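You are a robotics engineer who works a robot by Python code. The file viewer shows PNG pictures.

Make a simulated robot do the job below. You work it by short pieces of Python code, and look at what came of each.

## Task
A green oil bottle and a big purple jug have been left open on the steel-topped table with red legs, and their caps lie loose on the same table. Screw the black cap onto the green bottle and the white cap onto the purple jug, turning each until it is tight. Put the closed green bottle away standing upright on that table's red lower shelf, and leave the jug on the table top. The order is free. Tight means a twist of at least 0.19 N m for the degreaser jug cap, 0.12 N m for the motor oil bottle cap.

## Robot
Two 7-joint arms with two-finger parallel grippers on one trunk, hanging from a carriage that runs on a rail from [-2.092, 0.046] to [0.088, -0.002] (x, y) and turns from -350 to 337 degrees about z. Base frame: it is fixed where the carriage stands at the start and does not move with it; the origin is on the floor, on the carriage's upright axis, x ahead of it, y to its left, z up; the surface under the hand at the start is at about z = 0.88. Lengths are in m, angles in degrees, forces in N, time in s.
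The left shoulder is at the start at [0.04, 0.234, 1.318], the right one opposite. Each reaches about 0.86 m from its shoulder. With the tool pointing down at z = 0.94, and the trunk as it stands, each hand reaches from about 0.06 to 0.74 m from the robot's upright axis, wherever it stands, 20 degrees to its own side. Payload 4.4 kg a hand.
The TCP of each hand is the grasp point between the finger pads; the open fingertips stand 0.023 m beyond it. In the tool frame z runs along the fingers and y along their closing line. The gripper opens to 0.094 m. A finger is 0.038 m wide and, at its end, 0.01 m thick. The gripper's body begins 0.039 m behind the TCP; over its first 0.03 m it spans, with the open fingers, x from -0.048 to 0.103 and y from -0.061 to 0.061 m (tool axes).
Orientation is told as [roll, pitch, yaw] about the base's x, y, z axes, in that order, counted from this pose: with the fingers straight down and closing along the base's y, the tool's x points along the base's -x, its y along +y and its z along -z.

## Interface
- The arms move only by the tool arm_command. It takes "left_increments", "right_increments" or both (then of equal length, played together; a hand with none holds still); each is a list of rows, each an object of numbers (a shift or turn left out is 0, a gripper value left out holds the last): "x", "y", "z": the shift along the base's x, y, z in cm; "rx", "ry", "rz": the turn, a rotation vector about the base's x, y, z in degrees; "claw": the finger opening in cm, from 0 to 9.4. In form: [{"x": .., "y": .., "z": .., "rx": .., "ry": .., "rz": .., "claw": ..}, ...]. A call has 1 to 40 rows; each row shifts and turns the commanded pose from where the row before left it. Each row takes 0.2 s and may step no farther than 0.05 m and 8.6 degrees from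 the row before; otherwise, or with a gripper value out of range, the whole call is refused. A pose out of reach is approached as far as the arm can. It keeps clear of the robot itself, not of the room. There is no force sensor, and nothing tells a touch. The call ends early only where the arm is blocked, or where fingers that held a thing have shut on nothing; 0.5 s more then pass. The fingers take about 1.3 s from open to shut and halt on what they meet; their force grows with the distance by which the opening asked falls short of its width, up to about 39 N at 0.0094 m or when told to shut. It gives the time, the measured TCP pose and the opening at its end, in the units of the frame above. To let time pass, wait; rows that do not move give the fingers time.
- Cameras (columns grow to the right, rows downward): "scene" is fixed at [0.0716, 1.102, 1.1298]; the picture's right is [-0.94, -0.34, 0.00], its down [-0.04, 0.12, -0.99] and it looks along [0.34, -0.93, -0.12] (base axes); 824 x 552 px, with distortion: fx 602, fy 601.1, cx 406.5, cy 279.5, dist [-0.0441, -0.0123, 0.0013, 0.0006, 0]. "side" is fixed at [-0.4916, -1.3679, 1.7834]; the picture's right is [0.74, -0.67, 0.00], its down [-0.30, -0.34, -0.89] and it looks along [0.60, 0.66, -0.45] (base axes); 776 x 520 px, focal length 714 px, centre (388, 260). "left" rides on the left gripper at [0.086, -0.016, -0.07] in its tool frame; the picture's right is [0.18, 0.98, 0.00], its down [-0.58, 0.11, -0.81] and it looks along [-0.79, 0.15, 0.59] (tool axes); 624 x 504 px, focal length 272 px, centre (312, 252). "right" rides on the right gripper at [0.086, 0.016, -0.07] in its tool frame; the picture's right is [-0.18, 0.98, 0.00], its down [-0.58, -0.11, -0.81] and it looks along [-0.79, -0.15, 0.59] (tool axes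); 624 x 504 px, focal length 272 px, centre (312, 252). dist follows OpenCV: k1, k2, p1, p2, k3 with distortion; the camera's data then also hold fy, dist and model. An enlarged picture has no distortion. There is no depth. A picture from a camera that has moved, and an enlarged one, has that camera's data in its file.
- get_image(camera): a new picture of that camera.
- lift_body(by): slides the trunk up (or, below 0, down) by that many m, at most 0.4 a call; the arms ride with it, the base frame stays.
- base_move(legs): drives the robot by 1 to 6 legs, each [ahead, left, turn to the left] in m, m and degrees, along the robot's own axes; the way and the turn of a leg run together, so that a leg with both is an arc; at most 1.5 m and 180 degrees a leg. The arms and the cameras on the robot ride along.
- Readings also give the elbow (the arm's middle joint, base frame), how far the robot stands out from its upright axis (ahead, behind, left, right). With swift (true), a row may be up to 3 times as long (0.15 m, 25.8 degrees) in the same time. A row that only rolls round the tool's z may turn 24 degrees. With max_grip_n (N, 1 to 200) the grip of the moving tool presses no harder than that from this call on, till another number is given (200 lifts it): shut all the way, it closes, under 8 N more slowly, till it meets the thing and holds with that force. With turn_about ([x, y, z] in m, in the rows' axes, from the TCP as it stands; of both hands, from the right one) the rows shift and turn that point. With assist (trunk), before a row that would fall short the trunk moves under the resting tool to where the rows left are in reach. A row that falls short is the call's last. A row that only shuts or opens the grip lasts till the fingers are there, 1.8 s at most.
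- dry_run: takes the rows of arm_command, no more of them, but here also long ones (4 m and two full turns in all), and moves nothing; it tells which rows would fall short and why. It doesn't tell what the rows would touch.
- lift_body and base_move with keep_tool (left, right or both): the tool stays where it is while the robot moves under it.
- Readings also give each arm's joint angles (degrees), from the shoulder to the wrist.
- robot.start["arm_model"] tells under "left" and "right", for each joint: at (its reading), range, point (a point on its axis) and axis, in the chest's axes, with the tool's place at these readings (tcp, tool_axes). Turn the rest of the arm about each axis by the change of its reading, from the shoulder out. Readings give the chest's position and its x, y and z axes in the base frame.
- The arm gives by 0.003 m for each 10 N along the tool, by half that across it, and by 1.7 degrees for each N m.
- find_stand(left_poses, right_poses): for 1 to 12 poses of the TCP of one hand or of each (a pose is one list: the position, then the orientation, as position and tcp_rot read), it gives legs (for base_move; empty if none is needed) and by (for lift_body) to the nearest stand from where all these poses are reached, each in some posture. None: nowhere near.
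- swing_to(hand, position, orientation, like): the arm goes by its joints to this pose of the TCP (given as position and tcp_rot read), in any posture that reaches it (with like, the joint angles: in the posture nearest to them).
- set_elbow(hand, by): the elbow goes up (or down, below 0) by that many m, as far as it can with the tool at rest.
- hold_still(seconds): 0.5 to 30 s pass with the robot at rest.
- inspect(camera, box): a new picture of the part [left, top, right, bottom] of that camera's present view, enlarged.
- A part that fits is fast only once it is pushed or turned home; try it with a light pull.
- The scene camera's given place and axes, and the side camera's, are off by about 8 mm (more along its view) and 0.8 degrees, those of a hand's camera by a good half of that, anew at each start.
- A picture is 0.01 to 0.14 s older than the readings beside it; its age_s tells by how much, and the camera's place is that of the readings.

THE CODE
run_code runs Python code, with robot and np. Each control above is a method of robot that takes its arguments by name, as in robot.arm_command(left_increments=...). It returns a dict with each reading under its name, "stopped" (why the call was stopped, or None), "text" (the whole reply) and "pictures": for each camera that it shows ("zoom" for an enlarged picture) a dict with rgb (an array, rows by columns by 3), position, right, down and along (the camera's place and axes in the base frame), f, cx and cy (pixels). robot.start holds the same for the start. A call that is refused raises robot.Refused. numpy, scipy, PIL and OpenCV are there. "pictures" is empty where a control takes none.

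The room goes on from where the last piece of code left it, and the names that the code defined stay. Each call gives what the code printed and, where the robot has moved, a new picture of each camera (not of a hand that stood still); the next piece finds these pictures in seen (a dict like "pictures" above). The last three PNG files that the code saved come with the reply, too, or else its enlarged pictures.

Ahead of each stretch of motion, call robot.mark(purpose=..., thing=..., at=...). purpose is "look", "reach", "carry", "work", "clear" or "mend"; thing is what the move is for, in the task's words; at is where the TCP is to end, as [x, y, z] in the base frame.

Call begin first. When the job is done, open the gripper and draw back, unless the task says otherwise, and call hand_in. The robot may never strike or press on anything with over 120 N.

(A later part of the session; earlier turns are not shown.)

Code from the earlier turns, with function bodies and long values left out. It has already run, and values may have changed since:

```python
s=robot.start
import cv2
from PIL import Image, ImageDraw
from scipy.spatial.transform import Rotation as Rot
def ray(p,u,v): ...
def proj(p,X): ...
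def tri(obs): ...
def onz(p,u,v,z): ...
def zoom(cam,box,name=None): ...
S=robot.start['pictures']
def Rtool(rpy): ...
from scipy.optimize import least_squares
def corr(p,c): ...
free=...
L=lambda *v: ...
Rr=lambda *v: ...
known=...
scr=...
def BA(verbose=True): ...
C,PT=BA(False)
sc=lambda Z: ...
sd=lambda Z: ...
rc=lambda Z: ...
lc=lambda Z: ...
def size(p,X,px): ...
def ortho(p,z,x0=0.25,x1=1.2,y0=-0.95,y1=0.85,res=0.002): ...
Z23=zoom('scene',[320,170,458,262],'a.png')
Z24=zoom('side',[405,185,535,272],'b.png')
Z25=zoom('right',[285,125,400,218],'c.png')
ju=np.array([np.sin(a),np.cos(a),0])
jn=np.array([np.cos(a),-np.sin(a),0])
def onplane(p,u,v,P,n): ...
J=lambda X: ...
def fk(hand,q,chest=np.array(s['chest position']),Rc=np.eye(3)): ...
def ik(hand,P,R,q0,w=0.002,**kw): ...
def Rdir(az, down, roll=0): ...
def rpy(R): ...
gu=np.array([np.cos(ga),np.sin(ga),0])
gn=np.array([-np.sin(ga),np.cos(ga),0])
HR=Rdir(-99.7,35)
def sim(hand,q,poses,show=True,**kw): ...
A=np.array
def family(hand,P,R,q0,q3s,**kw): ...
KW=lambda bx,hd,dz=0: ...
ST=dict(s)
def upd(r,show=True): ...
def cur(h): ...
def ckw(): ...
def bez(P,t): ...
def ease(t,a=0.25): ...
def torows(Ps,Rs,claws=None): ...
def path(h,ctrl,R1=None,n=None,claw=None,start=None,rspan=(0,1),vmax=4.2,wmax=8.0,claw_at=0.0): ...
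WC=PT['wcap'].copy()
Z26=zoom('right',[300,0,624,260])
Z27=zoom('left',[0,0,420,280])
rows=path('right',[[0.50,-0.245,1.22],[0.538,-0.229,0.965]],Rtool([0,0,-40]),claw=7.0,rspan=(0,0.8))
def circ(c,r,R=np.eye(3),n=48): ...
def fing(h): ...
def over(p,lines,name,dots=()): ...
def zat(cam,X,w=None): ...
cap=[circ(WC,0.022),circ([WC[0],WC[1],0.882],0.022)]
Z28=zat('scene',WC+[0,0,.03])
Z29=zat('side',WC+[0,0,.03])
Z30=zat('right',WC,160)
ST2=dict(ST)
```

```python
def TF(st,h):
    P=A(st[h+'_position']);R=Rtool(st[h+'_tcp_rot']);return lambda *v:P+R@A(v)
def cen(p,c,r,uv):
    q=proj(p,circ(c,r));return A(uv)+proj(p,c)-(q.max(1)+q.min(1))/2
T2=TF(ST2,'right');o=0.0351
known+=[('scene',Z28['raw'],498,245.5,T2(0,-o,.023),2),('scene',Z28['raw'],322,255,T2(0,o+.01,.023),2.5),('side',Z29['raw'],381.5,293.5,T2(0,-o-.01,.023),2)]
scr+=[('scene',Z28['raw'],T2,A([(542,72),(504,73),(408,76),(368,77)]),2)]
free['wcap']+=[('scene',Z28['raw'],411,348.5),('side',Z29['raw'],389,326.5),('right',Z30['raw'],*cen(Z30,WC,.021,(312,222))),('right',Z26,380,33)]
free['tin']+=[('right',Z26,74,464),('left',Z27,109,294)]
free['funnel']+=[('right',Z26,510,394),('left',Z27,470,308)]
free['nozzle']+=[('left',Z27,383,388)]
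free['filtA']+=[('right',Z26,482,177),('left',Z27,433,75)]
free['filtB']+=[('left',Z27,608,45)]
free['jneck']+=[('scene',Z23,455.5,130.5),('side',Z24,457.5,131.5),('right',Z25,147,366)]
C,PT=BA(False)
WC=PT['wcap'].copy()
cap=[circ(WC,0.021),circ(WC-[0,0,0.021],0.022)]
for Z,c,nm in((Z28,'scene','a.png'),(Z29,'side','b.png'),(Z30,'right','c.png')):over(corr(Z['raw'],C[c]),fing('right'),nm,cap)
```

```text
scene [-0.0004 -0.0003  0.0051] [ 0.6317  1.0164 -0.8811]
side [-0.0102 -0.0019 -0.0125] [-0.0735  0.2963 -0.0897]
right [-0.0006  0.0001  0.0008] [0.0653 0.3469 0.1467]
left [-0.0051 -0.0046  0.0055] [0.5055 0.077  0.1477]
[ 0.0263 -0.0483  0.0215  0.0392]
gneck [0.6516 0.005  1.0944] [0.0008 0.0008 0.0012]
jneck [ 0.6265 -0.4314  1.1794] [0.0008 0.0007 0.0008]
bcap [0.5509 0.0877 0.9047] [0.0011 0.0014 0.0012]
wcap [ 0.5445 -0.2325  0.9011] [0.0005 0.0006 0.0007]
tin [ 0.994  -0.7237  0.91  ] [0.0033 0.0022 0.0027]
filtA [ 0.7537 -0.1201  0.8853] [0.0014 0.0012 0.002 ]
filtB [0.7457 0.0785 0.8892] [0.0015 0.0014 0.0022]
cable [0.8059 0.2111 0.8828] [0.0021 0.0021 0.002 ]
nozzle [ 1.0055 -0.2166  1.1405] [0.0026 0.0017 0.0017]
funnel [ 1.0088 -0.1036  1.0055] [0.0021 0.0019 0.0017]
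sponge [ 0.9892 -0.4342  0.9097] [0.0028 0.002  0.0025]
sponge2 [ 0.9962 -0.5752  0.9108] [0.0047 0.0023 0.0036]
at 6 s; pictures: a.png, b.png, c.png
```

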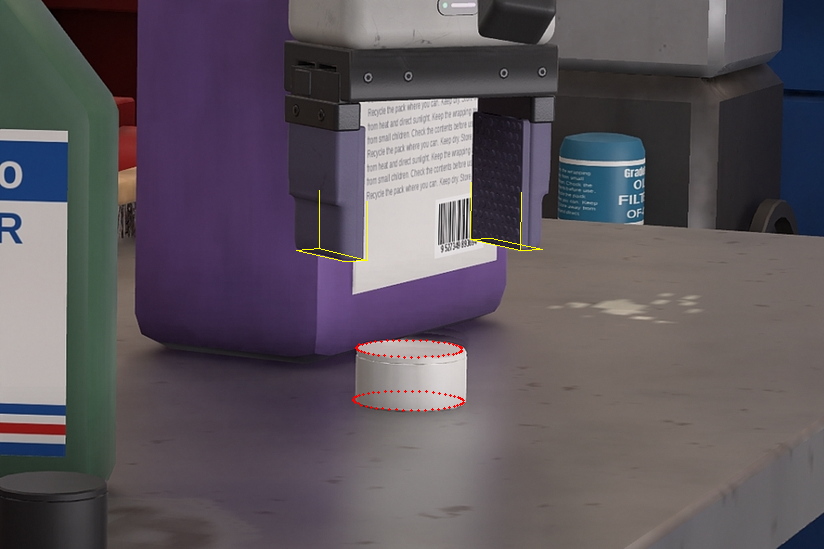

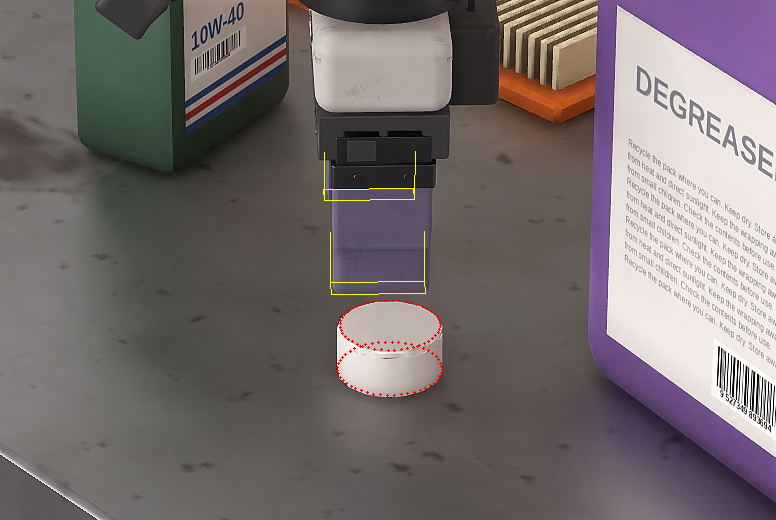

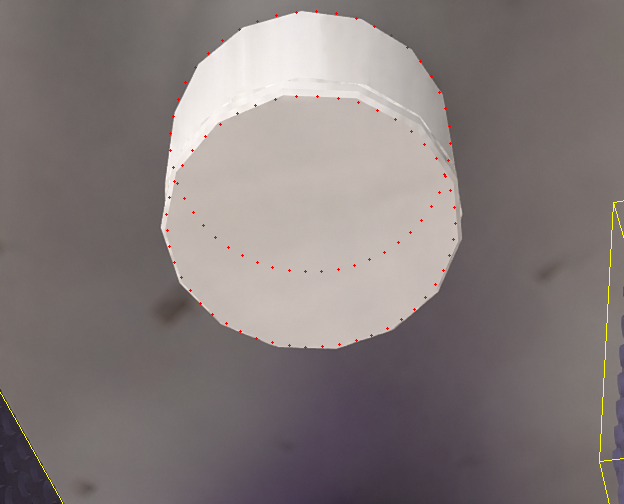

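```python
tgt=A([0.5441,-0.2326,0.907])
robot.mark(purpose='reach',thing='white cap',at=[float(v) for v in tgt])
rows=path('right',[tgt+[0,0,0.025],tgt],Rtool([0,0,-40]),n=5)+[{'claw':0.0}]
r=upd(robot.arm_command(right_increments=rows,max_grip_n=20))
Za=zat('scene',WC+[0,0,.02]);Zb=zat('side',WC+[0,0,.02]);Zc=zat('right',WC,220)
for Z,nm in((Za,'a.png'),(Zb,'b.png'),(Zc,'c.png')):over(Z,fing('right'),nm,cap)
```

```text
t: 9.2
left_position: [0.6782, -0.0709, 1.3754]
left_tcp_rot: [0.0, -0.1, -16.9]
left_opening: 0.0938
left_joint angles: [101.2, 17.2, -70.4, 65.0, 90.4, -115.3, 49.8]
left_elbow: [0.5314, 0.187, 1.3974]
right_position: [0.5414, -0.2336, 0.9067]
right_tcp_rot: [0.0, -0.1, -40.1]
right_opening: 0.0428
right_joint angles: [83.7, 16.5, -123.4, 82.2, -91.8, 54.4, -88.7]
right_elbow: [0.3528, -0.4193, 1.2595]
right joints allow a turn about the tool's z of: [260.0, -80.0]
trunk travel left (down, up): [-0.455, 0.315]
robot x, y, heading: [0.062, -0.002, -16.9]
stands out: [0.666, 0.094, 0.399, 0.398]
chest position: [0.06, -0.0016, 1.3174]
chest axes: [[0.9567, -0.291, 0.0], [0.291, 0.9567, 0.0], [0.0, 0.0, 1.0]]
at 9 s; pictures: scene, right, side, a.png, b.png, c.png
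```

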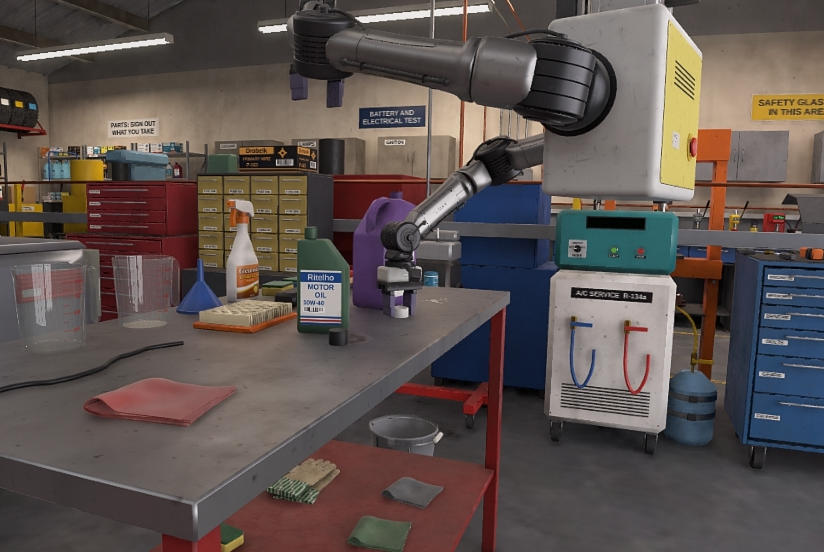

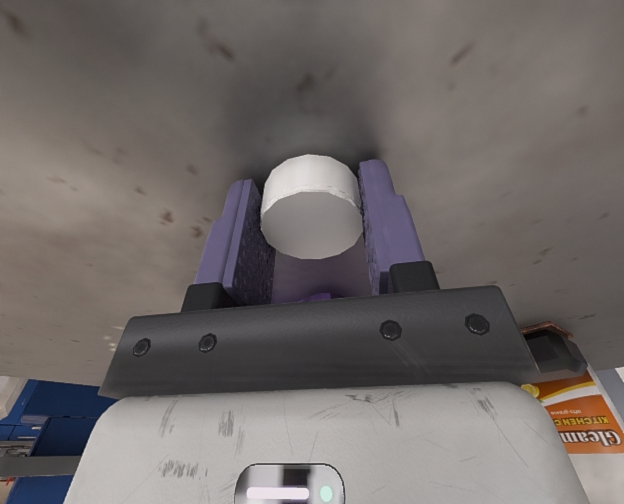

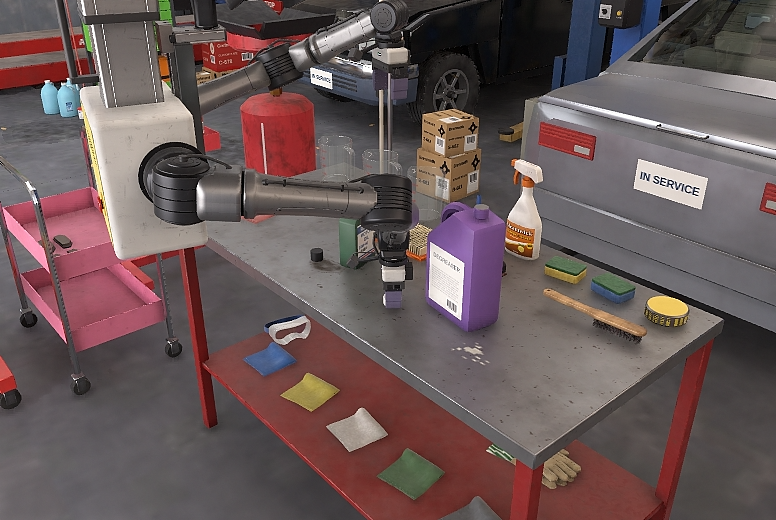

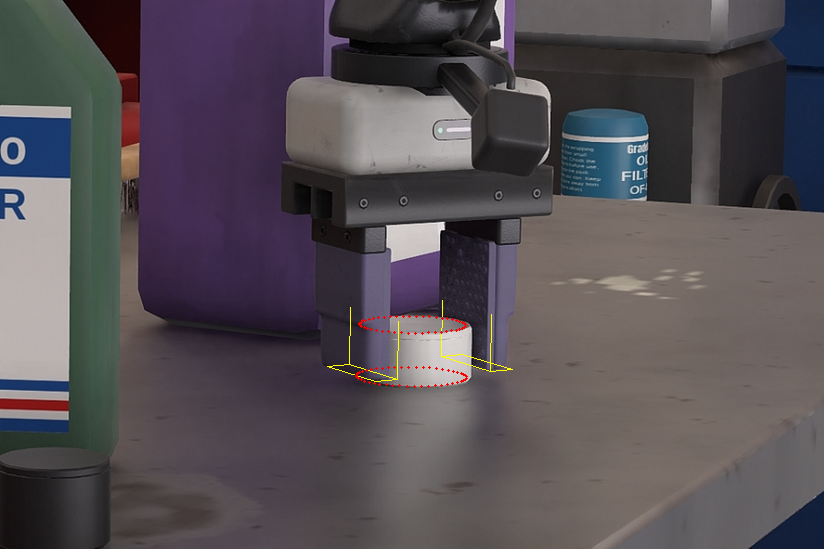

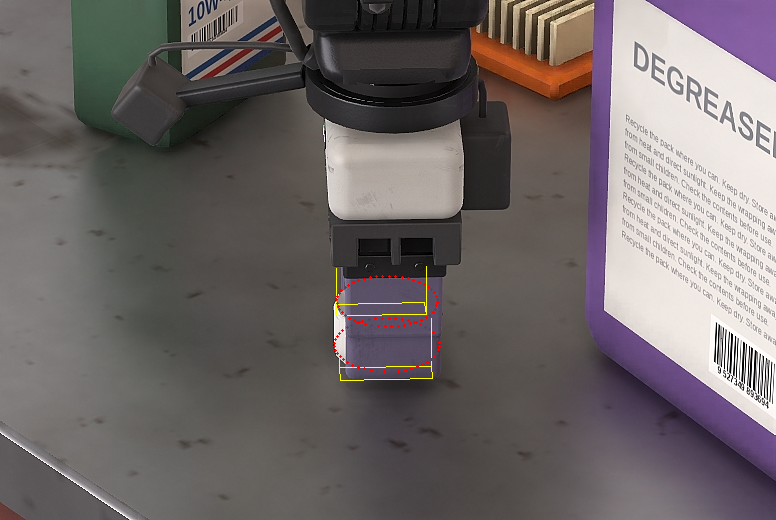

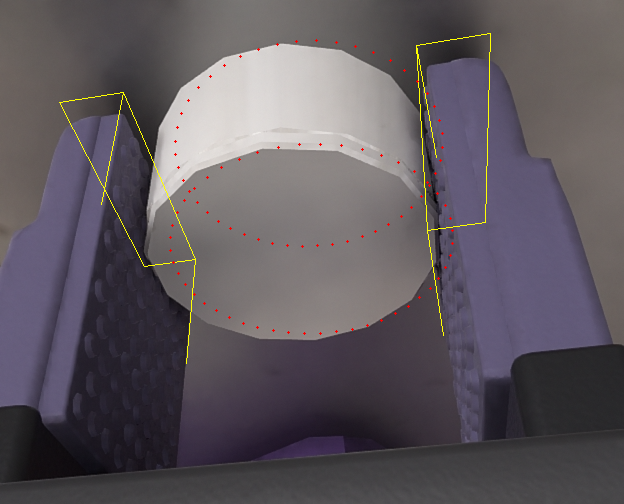

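```python
def nomcam(h):
    sg=1 if h=='right' else -1
    pos=A([0.0862,sg*0.016,-0.07]);al=A([-0.7927,-sg*0.148,0.5914]);al/=np.linalg.norm(al)
    ri=np.cross(al,[0,0,1.]);ri/=np.linalg.norm(ri);dn=np.cross(al,ri)
    return pos,np.stack([ri,dn,al],1)
def toolfromcam(h,p):
    pos,Rn=nomcam(h);Rc=np.stack([p['right'],p['down'],p['along']],1);U,_,Vt=np.linalg.svd(Rc);R=U@Vt@Rn.T
    return p['position']-R@pos,R
def intool(h,raw):
    pos,Rn=nomcam(h);q=dict(raw);q['position']=pos;q['right'],q['down'],q['along']=Rn.T;return corr(q,C[h])
for p in (S['right'],Z26,Z30['raw'],Zc['raw']):
    P,R=toolfromcam('right',p);print(P,rpy(R))
for p in (S['left'],Z27,robot.get_image(camera='left')['pictures']['left']):
    P,R=toolfromcam('left',p);print(P,rpy(R))
def fitcirc(p,sets,x0,fix=None):
    # sets: list of (pixels, dz, radius); common axis along z
    def f(x):
        r=[]
        for uv,dz,rad in sets:
            for u,v in uv:
                X=onz(p,u,v,x[2]+dz);r.append((np.linalg.norm(X[:2]-x[:2])-rad)*1000)
        if fix is not None:r.append((x[2]-fix)*1e4)
        return r
    o=least_squares(f,x0,x_scale=0.001);return o.x,np.round(o.fun,2)
top0=[(284,96),(357,99),(420,126),(455,180),(459,240),(438,291),(394,330),(337,349),(277,347),(222,324),(181,282),(165,229),(175,173),(218,123)]
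bot0=[(175,112),(198,64),(243,28),(301,11),(362,19),(412,49),(443,93)]
print(fitcirc(corr(Z30['raw'],C['right']),[(top0,0,.021),(bot0,-.021,.022)],WC))
top=[(270,149),(340,152),(401,177),(434,218),(435,261),(412,300),(370,327),(316,340),(260,338),(209,323),(169,296),(150,257),(157,214),(200,174)]
bot=[(158,131),(179,88),(224,56),(281,43),(341,50),(390,75)]
Tc=intool('right',Zc['raw'])
print(fitcirc(Tc,[(top,0,.021),(bot,.021,.022)],[0,0,.006]));print(fitcirc(Tc,[(top,0,.021),(bot,.021,.022)],[0,0,.006],0.006))
Zgrip=Zc
```

```text
[ 0.4199 -0.3951  1.4472] [-0.0425  0.0138  0.0465]
[ 0.3489 -0.5014  1.4462] [ -0.0041  -0.048  -16.89  ]
[ 0.5399 -0.2273  0.9651] [  0.0462   0.3678 -39.7789]
[ 0.5421 -0.2342  0.908 ] [  0.0853   0.0293 -40.067 ]
[0.6108 0.1108 1.3766] [0.0722 0.0328 0.0139]
[ 0.6776 -0.0719  1.3763] [  0.0687   0.0059 -16.8938]
[ 0.6777 -0.0722  1.3762] [  0.0471   0.0105 -16.9315]
(array([ 0.5436, -0.231 ,  0.904 ]), array([ 0.18,  0.17,  0.79,  0.33, -0.02,  0.05,  0.06, -0.03, -0.03,
        0.03,  0.17,  0.14,  0.33,  0.26, -0.22, -0.14, -0.3 , -0.28,
       -0.31, -0.31, -0.32]))
(array([0.0012, 0.0005, 0.0044]), array([ 0.19,  0.24,  0.32,  0.1 , -0.2 ,  0.03,  0.19,  0.08, -0.15,
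       -0.07,  0.2 , -0.02, -0.01, -0.25, -0.01,  0.13,  0.07, -0.09,
       -0.23, -0.28]))
(array([-0.0003,  0.0002,  0.006 ]), array([ 0.35,  0.43,  0.59,  0.49,  0.31,  0.67,  0.91,  0.82,  0.56,
        0.56,  0.72,  0.36,  0.26, -0.07,  0.34,  0.53,  0.52,  0.38,
        0.26,  0.2 , -0.29]))
at 9 s; pictures: none, as the robot has not moved
```

```python
from scipy.spatial import cKDTree
JN=PT['jneck'].copy();GN=PT['gneck'].copy()
def grid(*rs,st=0.006):return np.stack(np.meshgrid(*[np.linspace(a,b,int((b-a)/st)+2) for a,b in rs],indexing='ij'),-1).reshape(-1,3)
g=grid((-.03,.138),(-.05,.05),(.88,1.16));g=g[g[:,0]+g[:,2]<1.21]
t=np.radians(np.linspace(-10,100,40));hd=np.concatenate([np.c_[.06+rr*np.cos(t),np.full(40,n),1.086+rr*np.sin(t)] for rr,n in((.079,0),(.073,.01),(.073,-.01),(.062,.01),(.062,-.01))])
g=np.r_[g,hd,grid((-.017,.017),(-.017,.017),(1.16,1.18))]
JUG=cKDTree(A([JN[0],JN[1],0])+g@A([ju,jn,[0,0,1]]))
g=grid((-.078,.026),(-.029,.029),(.88,1.07));g=g[(g[:,2]-1.017)<(g[:,0]+.078)*1.3];g=np.r_[g,grid((-.013,.013),(-.013,.013),(1.07,1.095))]
GRNp=A([GN[0],GN[1],0])+g@A([gu,gn,[0,0,1]]);GRN=cKDTree(GRNp)
def hand_pts(o,cap=False):
    L=[grid((-.019,.019),(o/2,o/2+.014),(-.039,.023)),grid((-.019,.019),(-o/2-.014,-o/2),(-.039,.023)),grid((-.048,.03),(-.061,.061),(-.1,-.039),st=.012),grid((.03,.118),(-.04,.04),(-.105,-.048),st=.012),grid((-.045,.045),(-.045,.045),(-.21,-.1),st=.015)]
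    if cap:L.append(grid((-.022,.022),(-.022,.022),(0,.028)))
    return np.concatenate(L)
def clear(Ps,Rs,tree,o,cap=False):
    hp=hand_pts(o,cap);return np.round([tree.query(P+hp@R.T)[0].min() for P,R in zip(Ps,Rs)],3)
HP=JN+ju*0.119;HP[2]=1.134
rr=path('right',[[0.52,-0.22,1.12],[0.50,-0.33,1.28],[JN[0],JN[1],1.28],[JN[0],JN[1],1.225]],Rtool([0,0,-3]),rspan=(0.35,1));PsR,RsR=path.last
print(len(rr),clear(PsR,RsR,JUG,0.044,True))
pre=HP-HR[:,2]*0.055
rl=path('left',[HP-HR[:,2]*0.16,pre],HR,claw=6.0,rspan=(0,0.9));PsL,RsL=path.last
print(len(rl),clear(PsL,RsL,JUG,0.06),clear(PsL,RsL,GRN,0.06))
dl=6;N=max(len(rr),len(rl)+dl)
rr2=rr+[{'x':0}]*(N-len(rr));rl2=[{'x':0}]*dl+rl+[{'x':0}]*(N-dl-len(rl))
hp=hand_pts(.09)
print([round(cKDTree(PsR[min(i,len(rr))]+hp@RsR[min(i,len(rr))].T).query(PsL[np.clip(i-dl,0,len(rl))]+hp@RsL[np.clip(i-dl,0,len(rl))].T)[0].min(),3) for i in range(N+1)])
print(robot.dry_run(left_increments=rl2,right_increments=rr2)['text'])
sim('left',A(ST['left_joint angles']),[('pre',pre,HR),('h',HP,HR)],**ckw());sim('right',A(ST['right_joint angles']),[('up',PsR[9],RsR[9]),('n',PsR[-1],RsR[-1])],**ckw());
```

```text
16 [0.032 0.032 0.034 0.036 0.037 0.036 0.044 0.051 0.054 0.054 0.044 0.047
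 0.046 0.045 0.035 0.022 0.017]
18 [0.292 0.29  0.283 0.271 0.256 0.237 0.218 0.199 0.18  0.162 0.145 0.127
 0.109 0.091 0.073 0.058 0.049 0.042 0.04 ] [0.258 0.256 0.249 0.239 0.226 0.212 0.201 0.195 0.167 0.142 0.122 0.11
 0.107 0.102 0.096 0.097 0.098 0.1   0.1  ]
[np.float64(0.258), np.float64(0.254), np.float64(0.24), np.float64(0.219), np.float64(0.191), np.float64(0.165), np.float64(0.147), np.float64(0.14), np.float64(0.143), np.float64(0.147), np.float64(0.142), np.float64(0.144), np.float64(0.151), np.float64(0.158), np.float64(0.161), np.float64(0.155), np.float64(0.146), np.float64(0.138), np.float64(0.129), np.float64(0.119), np.float64(0.107), np.float64(0.099), np.float64(0.092), np.float64(0.088), np.float64(0.087)]
every row is in reach
  left pre [ 68.   9. -58.  66.  91. -60. -41.] err 0.0 elbow [0.51 0.14 1.19] wrist [ 0.68 -0.14  1.26]
  left h [ 67.   2. -60.  57.  90. -57. -45.] err 0.0 elbow [0.5  0.09 1.19] wrist [ 0.67 -0.18  1.23]
  right up [ 109.   32. -114.   98.  -75.   75. -106.] err 0.0 elbow [ 0.28 -0.5   1.42] wrist [ 0.54 -0.3   1.34]
  right n [ 106.   29. -110.   63.  -72.   86. -163.] err 0.0 elbow [ 0.3  -0.48  1.4 ] wrist [ 0.63 -0.43  1.39]
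at 9 s; pictures: scene, side
```

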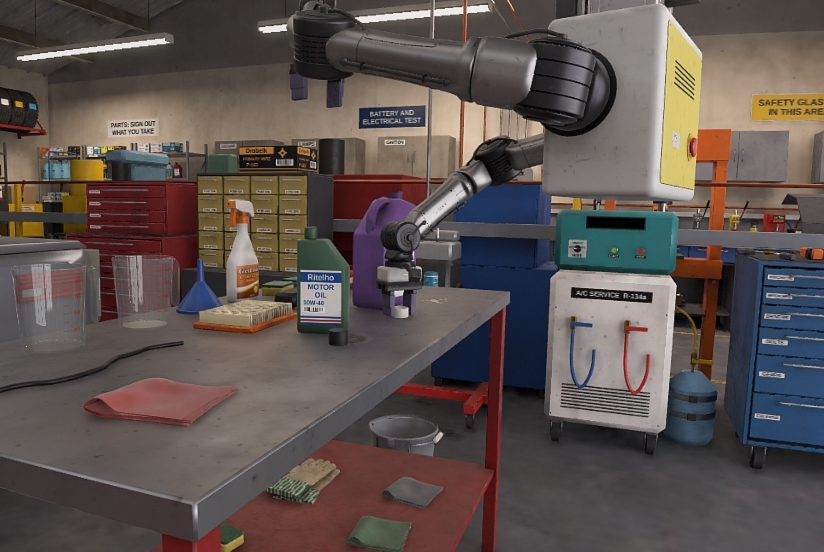

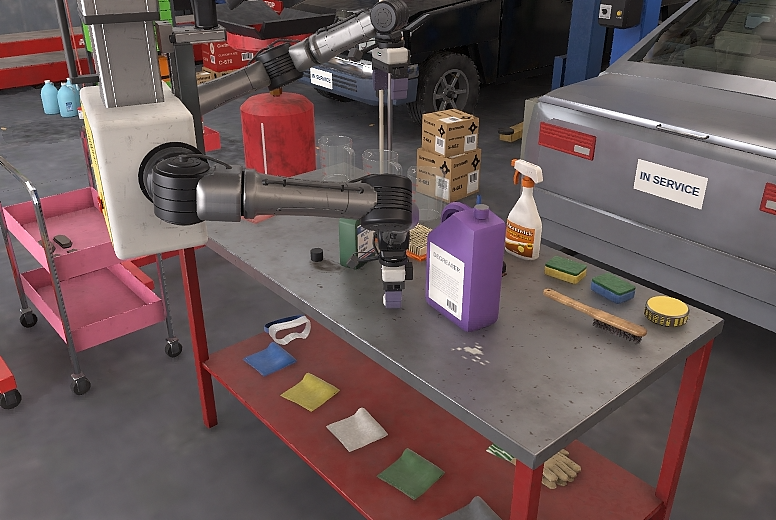

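```python
rr=path('right',[[0.52,-0.22,1.12],[0.50,-0.33,1.28],[JN[0],JN[1],1.28],[JN[0],JN[1],1.225]],Rtool([0,0,-4]),rspan=(0.35,1),start=(A([0.5436,-0.2333,0.907]),Rtool([0,0,-40])),vmax=3.8)
robot.mark(purpose='carry',thing='white cap',at=[float(JN[0]),float(JN[1]),1.192])
r=upd(robot.arm_command(right_increments=rr))
def look3(h,X,lines,dots,w=220):
    out=[zat('scene',X),zat('side',X),zat(h,X,w)]
    for Z,nm in zip(out,('a.png','b.png','c.png')):over(Z,lines,nm,dots)
    return out
ST3=dict(ST);Za,Zb,Zc=V3=look3('right',JN+[0,0,.02],fing('right'),[circ(JN,.016)])
```

```text
t: 13.3
left_position: [0.6783, -0.0708, 1.3755]
left_tcp_rot: [0.0, -0.1, -16.9]
left_opening: 0.0938
left_joint angles: [101.0, 17.3, -70.4, 65.3, 90.4, -115.1, 49.9]
left_elbow: [0.5317, 0.1864, 1.4012]
right_position: [0.6263, -0.4321, 1.225]
right_tcp_rot: [0.1, -0.2, -4.3]
right_opening: 0.0429
right_joint angles: [105.4, 29.0, -109.1, 62.9, -72.7, 86.0, -161.7]
right_elbow: [0.3025, -0.4851, 1.4014]
right joints allow a turn about the tool's z of: [340.0, -10.0]
trunk travel left (down, up): [-0.455, 0.315]
robot x, y, heading: [0.062, -0.002, -16.9]
stands out: [0.719, 0.094, 0.4, 0.47]
chest position: [0.06, -0.0017, 1.3196]
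chest axes: [[0.9567, -0.291, 0.0001], [0.291, 0.9567, 0.0001], [-0.0001, -0.0001, 1.0]]
at 13 s; pictures: scene, right, side, a.png, b.png, c.png
```

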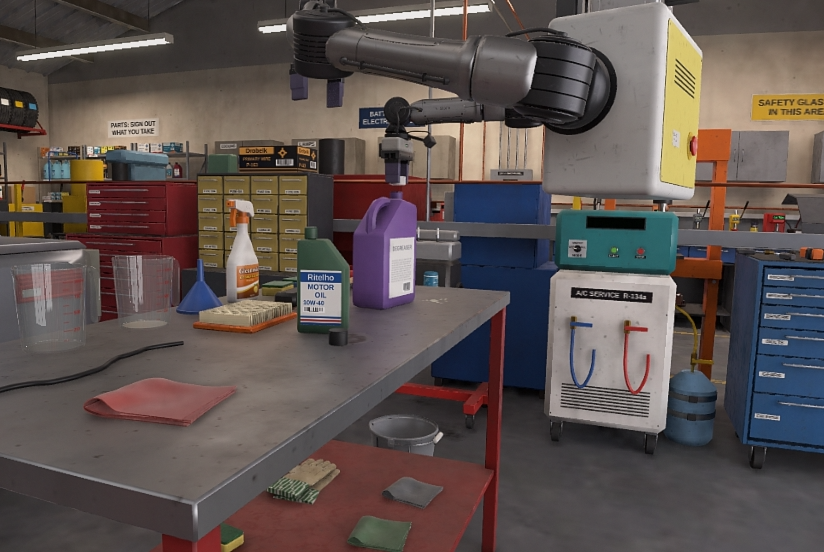

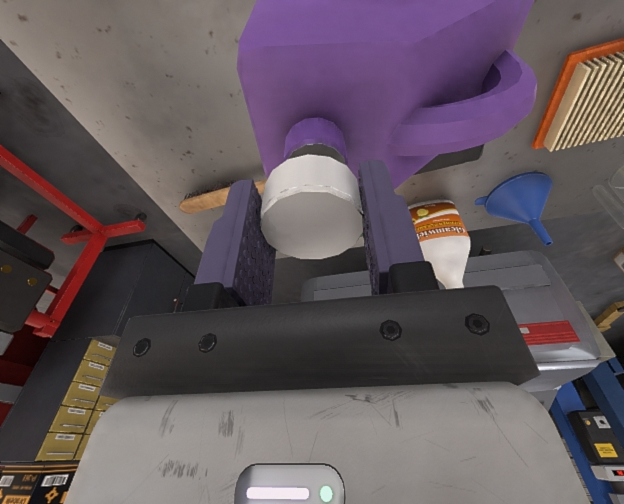

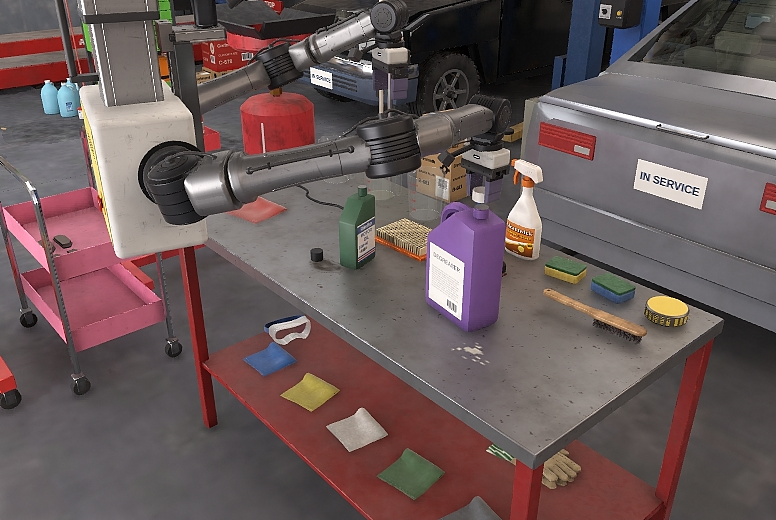

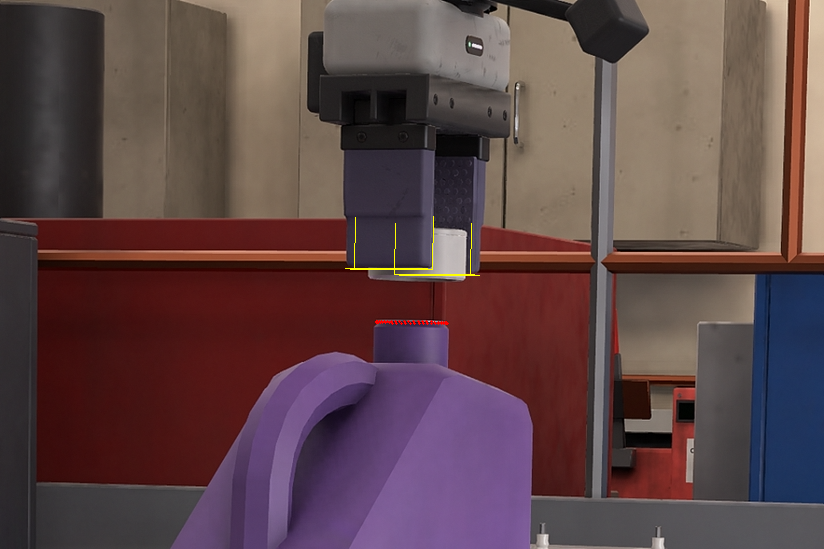

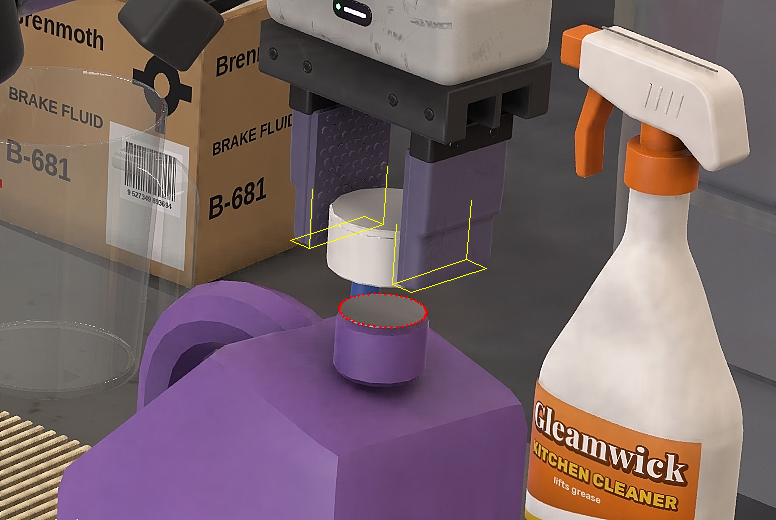

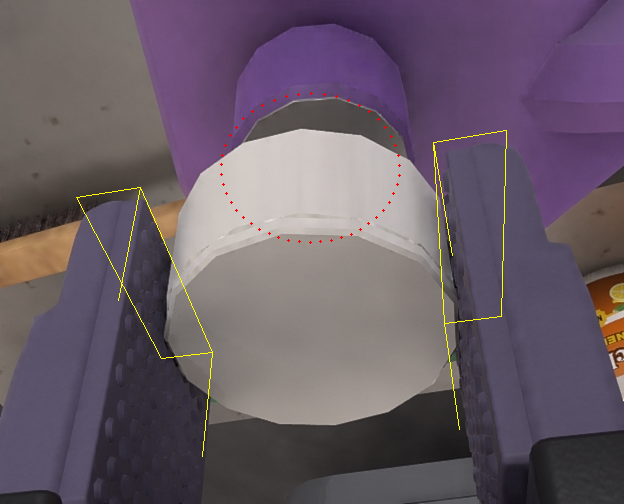

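```python
rp=0.022/size(Zb,JN,1.0)
cb,e=tri([(Za,417,279),(Zb,327.5+rp,286-rp*0.385)]);print('cap bottom',cb,e,cb-JN,rp)
Tn=intool('right',Zc['raw'])
nk=[(259,119),(293,101),(333,98),(373,111),(398,137)]
x,e=fitcirc(Tn,[(nk,0,.016)],[0,0,.0456],0.0456);print('neck in tool',x,e)
rl=path('left',[HP-HR[:,2]*0.16,HP-HR[:,2]*0.045],HR,claw=6.0,rspan=(0,0.9))
robot.mark(purpose='reach',thing='purple jug (its handle, to hold it)',at=[float(v) for v in HP])
r=upd(robot.arm_command(left_increments=rl))
Za,Zb,Zc=look3('left',HP,fing('left'),[circ(JN,.016),A([JN[0],JN[1],0])+hd[:40]@A([ju,jn,[0,0,1]])],400)
```

```text
cap bottom [ 0.625  -0.4332  1.199 ] [0.0001, 0.0001] [-0.0015 -0.0018  0.0196] 59.661577640485426
neck in tool [-0.0011  0.0015  0.0456] [-0.12  0.04  0.04  0.1  -0.14  0.  ]
t: 17.3
left_position: [0.6518, -0.2786, 1.1606]
left_tcp_rot: [-0.1, -55.0, -99.9]
left_opening: 0.06
left_joint angles: [69.5, 8.2, -62.3, 64.7, 94.1, -57.2, -41.3]
left_elbow: [0.5183, 0.1325, 1.2015]
right_position: [0.6262, -0.432, 1.2252]
right_tcp_rot: [0.1, -0.2, -4.3]
right_opening: 0.0429
right_joint angles: [105.4, 29.0, -109.1, 62.9, -72.7, 86.1, -161.6]
right_elbow: [0.3025, -0.4851, 1.4014]
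left joints allow a turn about the tool's z of: [130.0, -210.0]
trunk travel left (down, up): [-0.455, 0.315]
robot x, y, heading: [0.0621, -0.002, -16.9]
stands out: [0.719, 0.094, 0.344, 0.47]
chest position: [0.0599, -0.0018, 1.3195]
chest axes: [[0.9567, -0.291, 0.0], [0.291, 0.9567, 0.0], [0.0, 0.0, 1.0]]
at 17 s; pictures: scene, left, side, a.png, b.png, c.png
```

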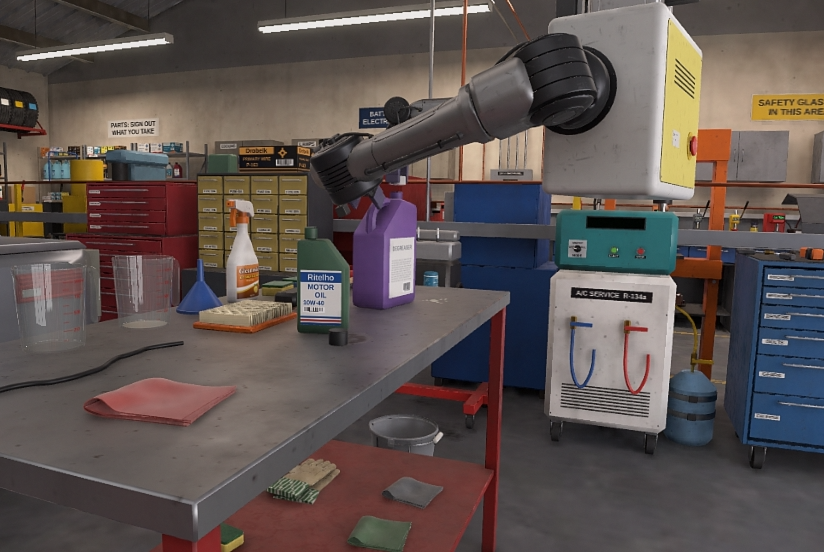

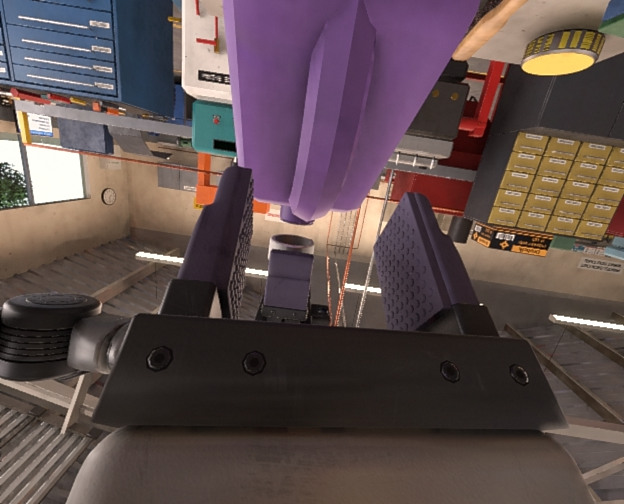

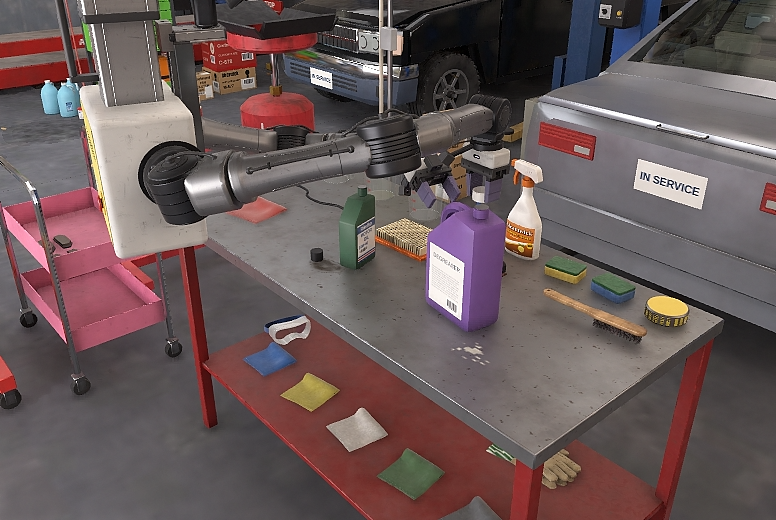

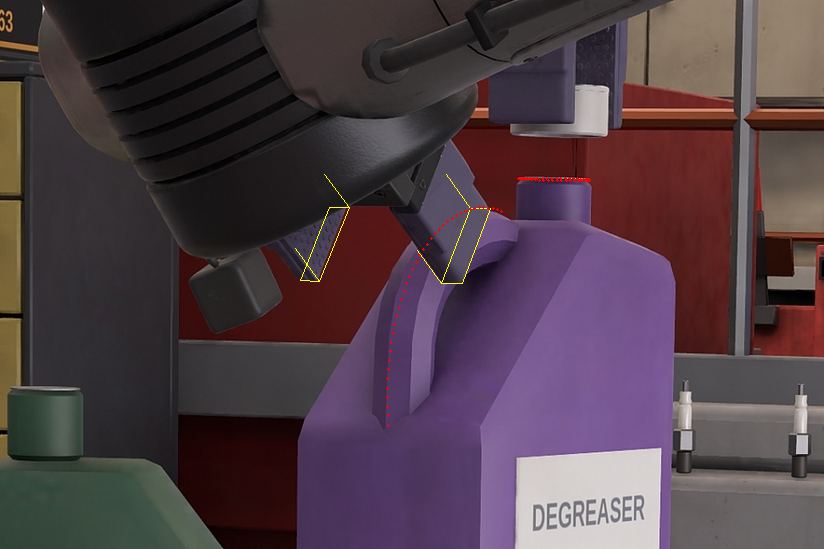

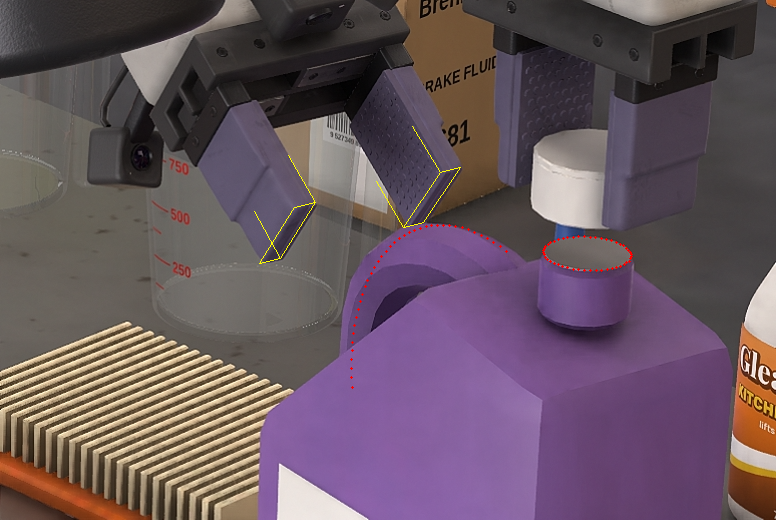

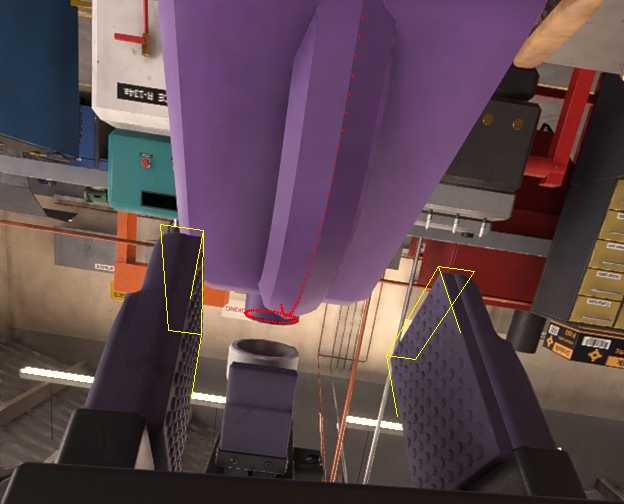

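```python
rl=path('left',[HP],HR,n=4,start=(HP-HR[:,2]*0.045,HR))+[{'claw':0.0}]
r=upd(robot.arm_command(left_increments=rl,max_grip_n=25))
Za,Zb,Zc=V4=look3('right',JN+[0,0,.02],fing('right')+fing('left'),[circ(JN,.016)])
LP=cKDTree(HP+hand_pts(.02)@HR.T)
print(clear([A([JN[0],JN[1],1.186])]*24,[Rtool([0,0,-15*k]) for k in range(24)],LP,.044))
```

```text
t: 20.1
left_position: [0.645, -0.3146, 1.1339]
left_tcp_rot: [-0.3, -55.0, -99.7]
left_opening: 0.0259
left_joint angles: [68.5, 2.3, -62.6, 57.1, 93.2, -55.3, -44.7]
left_elbow: [0.5001, 0.0953, 1.1934]
right_position: [0.6261, -0.432, 1.2251]
right_tcp_rot: [0.1, -0.2, -4.3]
right_opening: 0.0429
right_joint angles: [105.4, 29.0, -109.1, 62.9, -72.7, 86.1, -161.6]
right_elbow: [0.3025, -0.4851, 1.4014]
left joints allow a turn about the tool's z of: [120.0, -220.0]
trunk travel left (down, up): [-0.455, 0.315]
robot x, y, heading: [0.0621, -0.002, -16.9]
stands out: [0.719, 0.094, 0.305, 0.47]
chest position: [0.0598, -0.0018, 1.3195]
chest axes: [[0.9567, -0.291, 0.0], [0.291, 0.9567, 0.0], [0.0, 0.0, 1.0]]
[0.057 0.058 0.056 0.046 0.036 0.031 0.032 0.033 0.031 0.034 0.042 0.056
 0.057 0.058 0.056 0.054 0.056 0.062 0.07  0.073 0.064 0.057 0.055 0.056]
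at 20 s; pictures: scene, left, side, a.png, b.png, c.png
```

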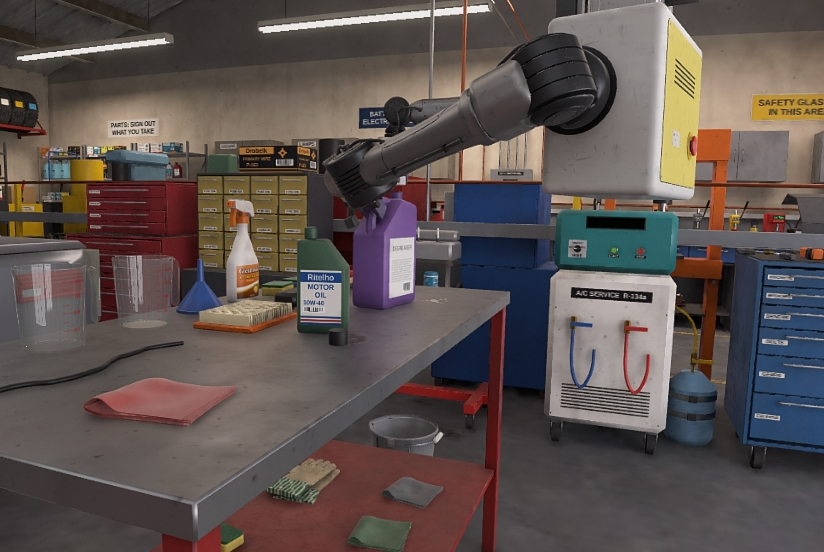

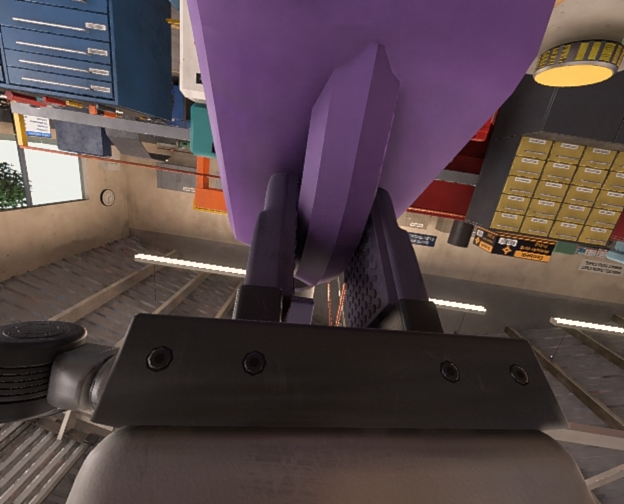

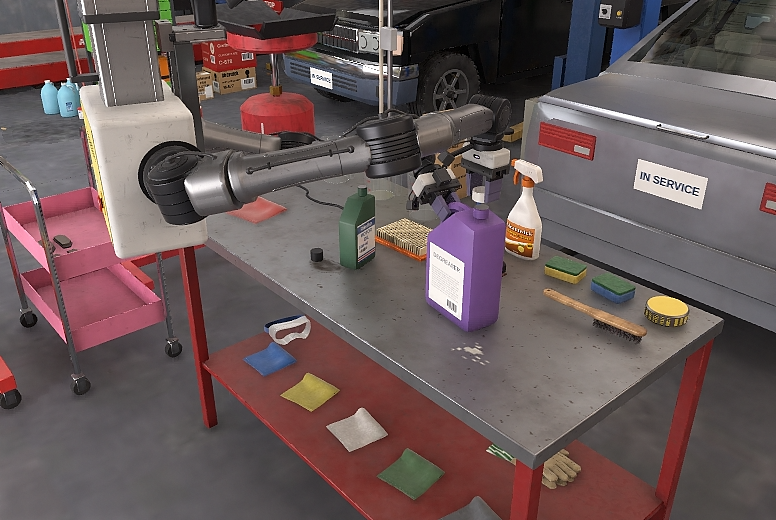

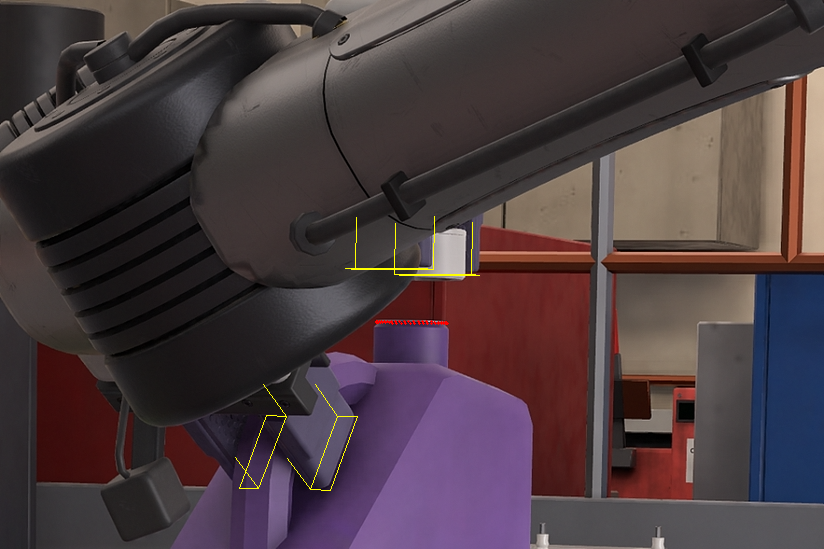

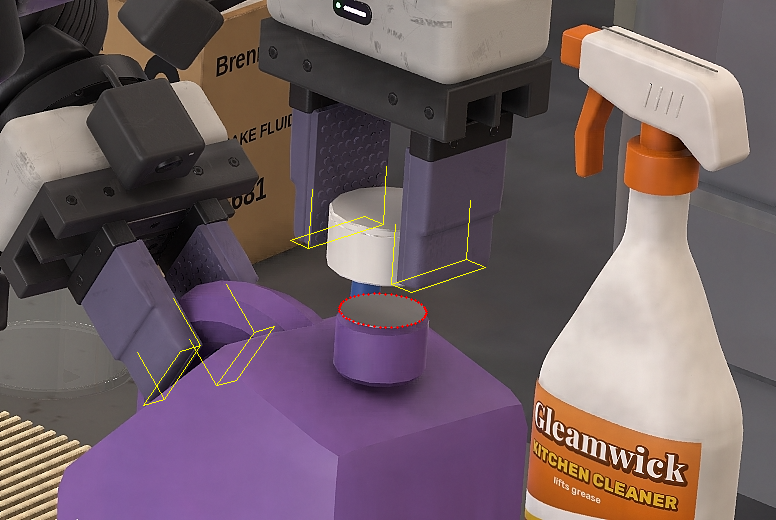

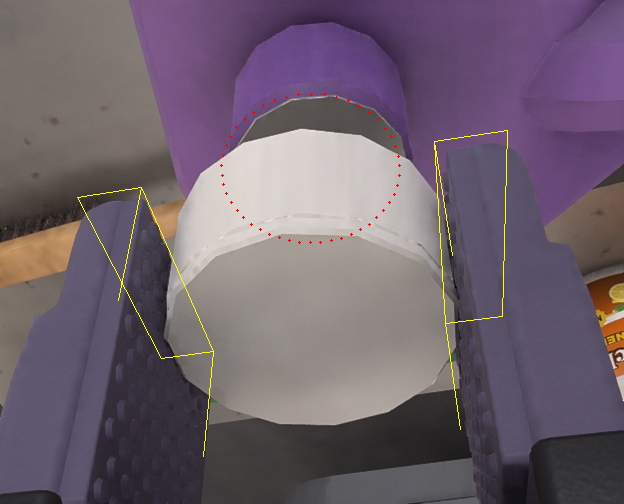

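```python
P,R=cur('right')
rr=path('right',[P+[.0015,.0016,-.008],P+[.0015,.0016,-.016],P+[.0015,.0016,-.033]],Rtool([0,0,-4.3]),n=6)
robot.mark(purpose='carry',thing='white cap',at=[float(JN[0]),float(JN[1]),1.192])
r=upd(robot.arm_command(right_increments=rr,max_grip_n=20))
Za,Zb,Zc=V5=look3('right',JN+[0,0,.02],[],[])
def capshift(h,ref,box):
    a=cv2.cvtColor(ref,cv2.COLOR_RGB2GRAY).astype('f4');b=cv2.cvtColor(robot.get_image(camera=h)['pictures'][h]['rgb'],cv2.COLOR_RGB2GRAY).astype('f4')
    l,t,r_,b_=box;w=cv2.createHanningWindow((r_-l,b_-t),cv2.CV_32F);return cv2.phaseCorrelate(a[t:b_,l:r_].copy(),b[t:b_,l:r_].copy(),w)
REF=seen['right']['rgb'].copy() if 'right' in seen else None
over(intool('right',Zc['raw']),[],'c.png',[circ([.0012,.0005,.0044],.021),circ([.0012,.0005,.0254],.022)])
```

```text
t: 21.7
left_position: [0.645, -0.3146, 1.1339]
left_tcp_rot: [-0.3, -55.0, -99.7]
left_opening: 0.0259
left_joint angles: [68.5, 2.3, -62.6, 57.1, 93.2, -55.3, -44.7]
left_elbow: [0.5001, 0.0953, 1.1934]
right_position: [0.6283, -0.4298, 1.1939]
right_tcp_rot: [0.0, -0.2, -4.3]
right_opening: 0.0429
right_joint angles: [102.7, 29.1, -109.4, 63.7, -74.1, 83.3, -161.0]
right_elbow: [0.3054, -0.4842, 1.3842]
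right joints allow a turn about the tool's z of: [340.0, -10.0]
trunk travel left (down, up): [-0.455, 0.315]
robot x, y, heading: [0.062, -0.002, -16.9]
stands out: [0.72, 0.094, 0.305, 0.471]
chest position: [0.0599, -0.0018, 1.3196]
chest axes: [[0.9567, -0.291, 0.0001], [0.291, 0.9567, -0.0001], [-0.0001, 0.0001, 1.0]]
at 22 s; pictures: scene, right, side, a.png, b.png, c.png
```

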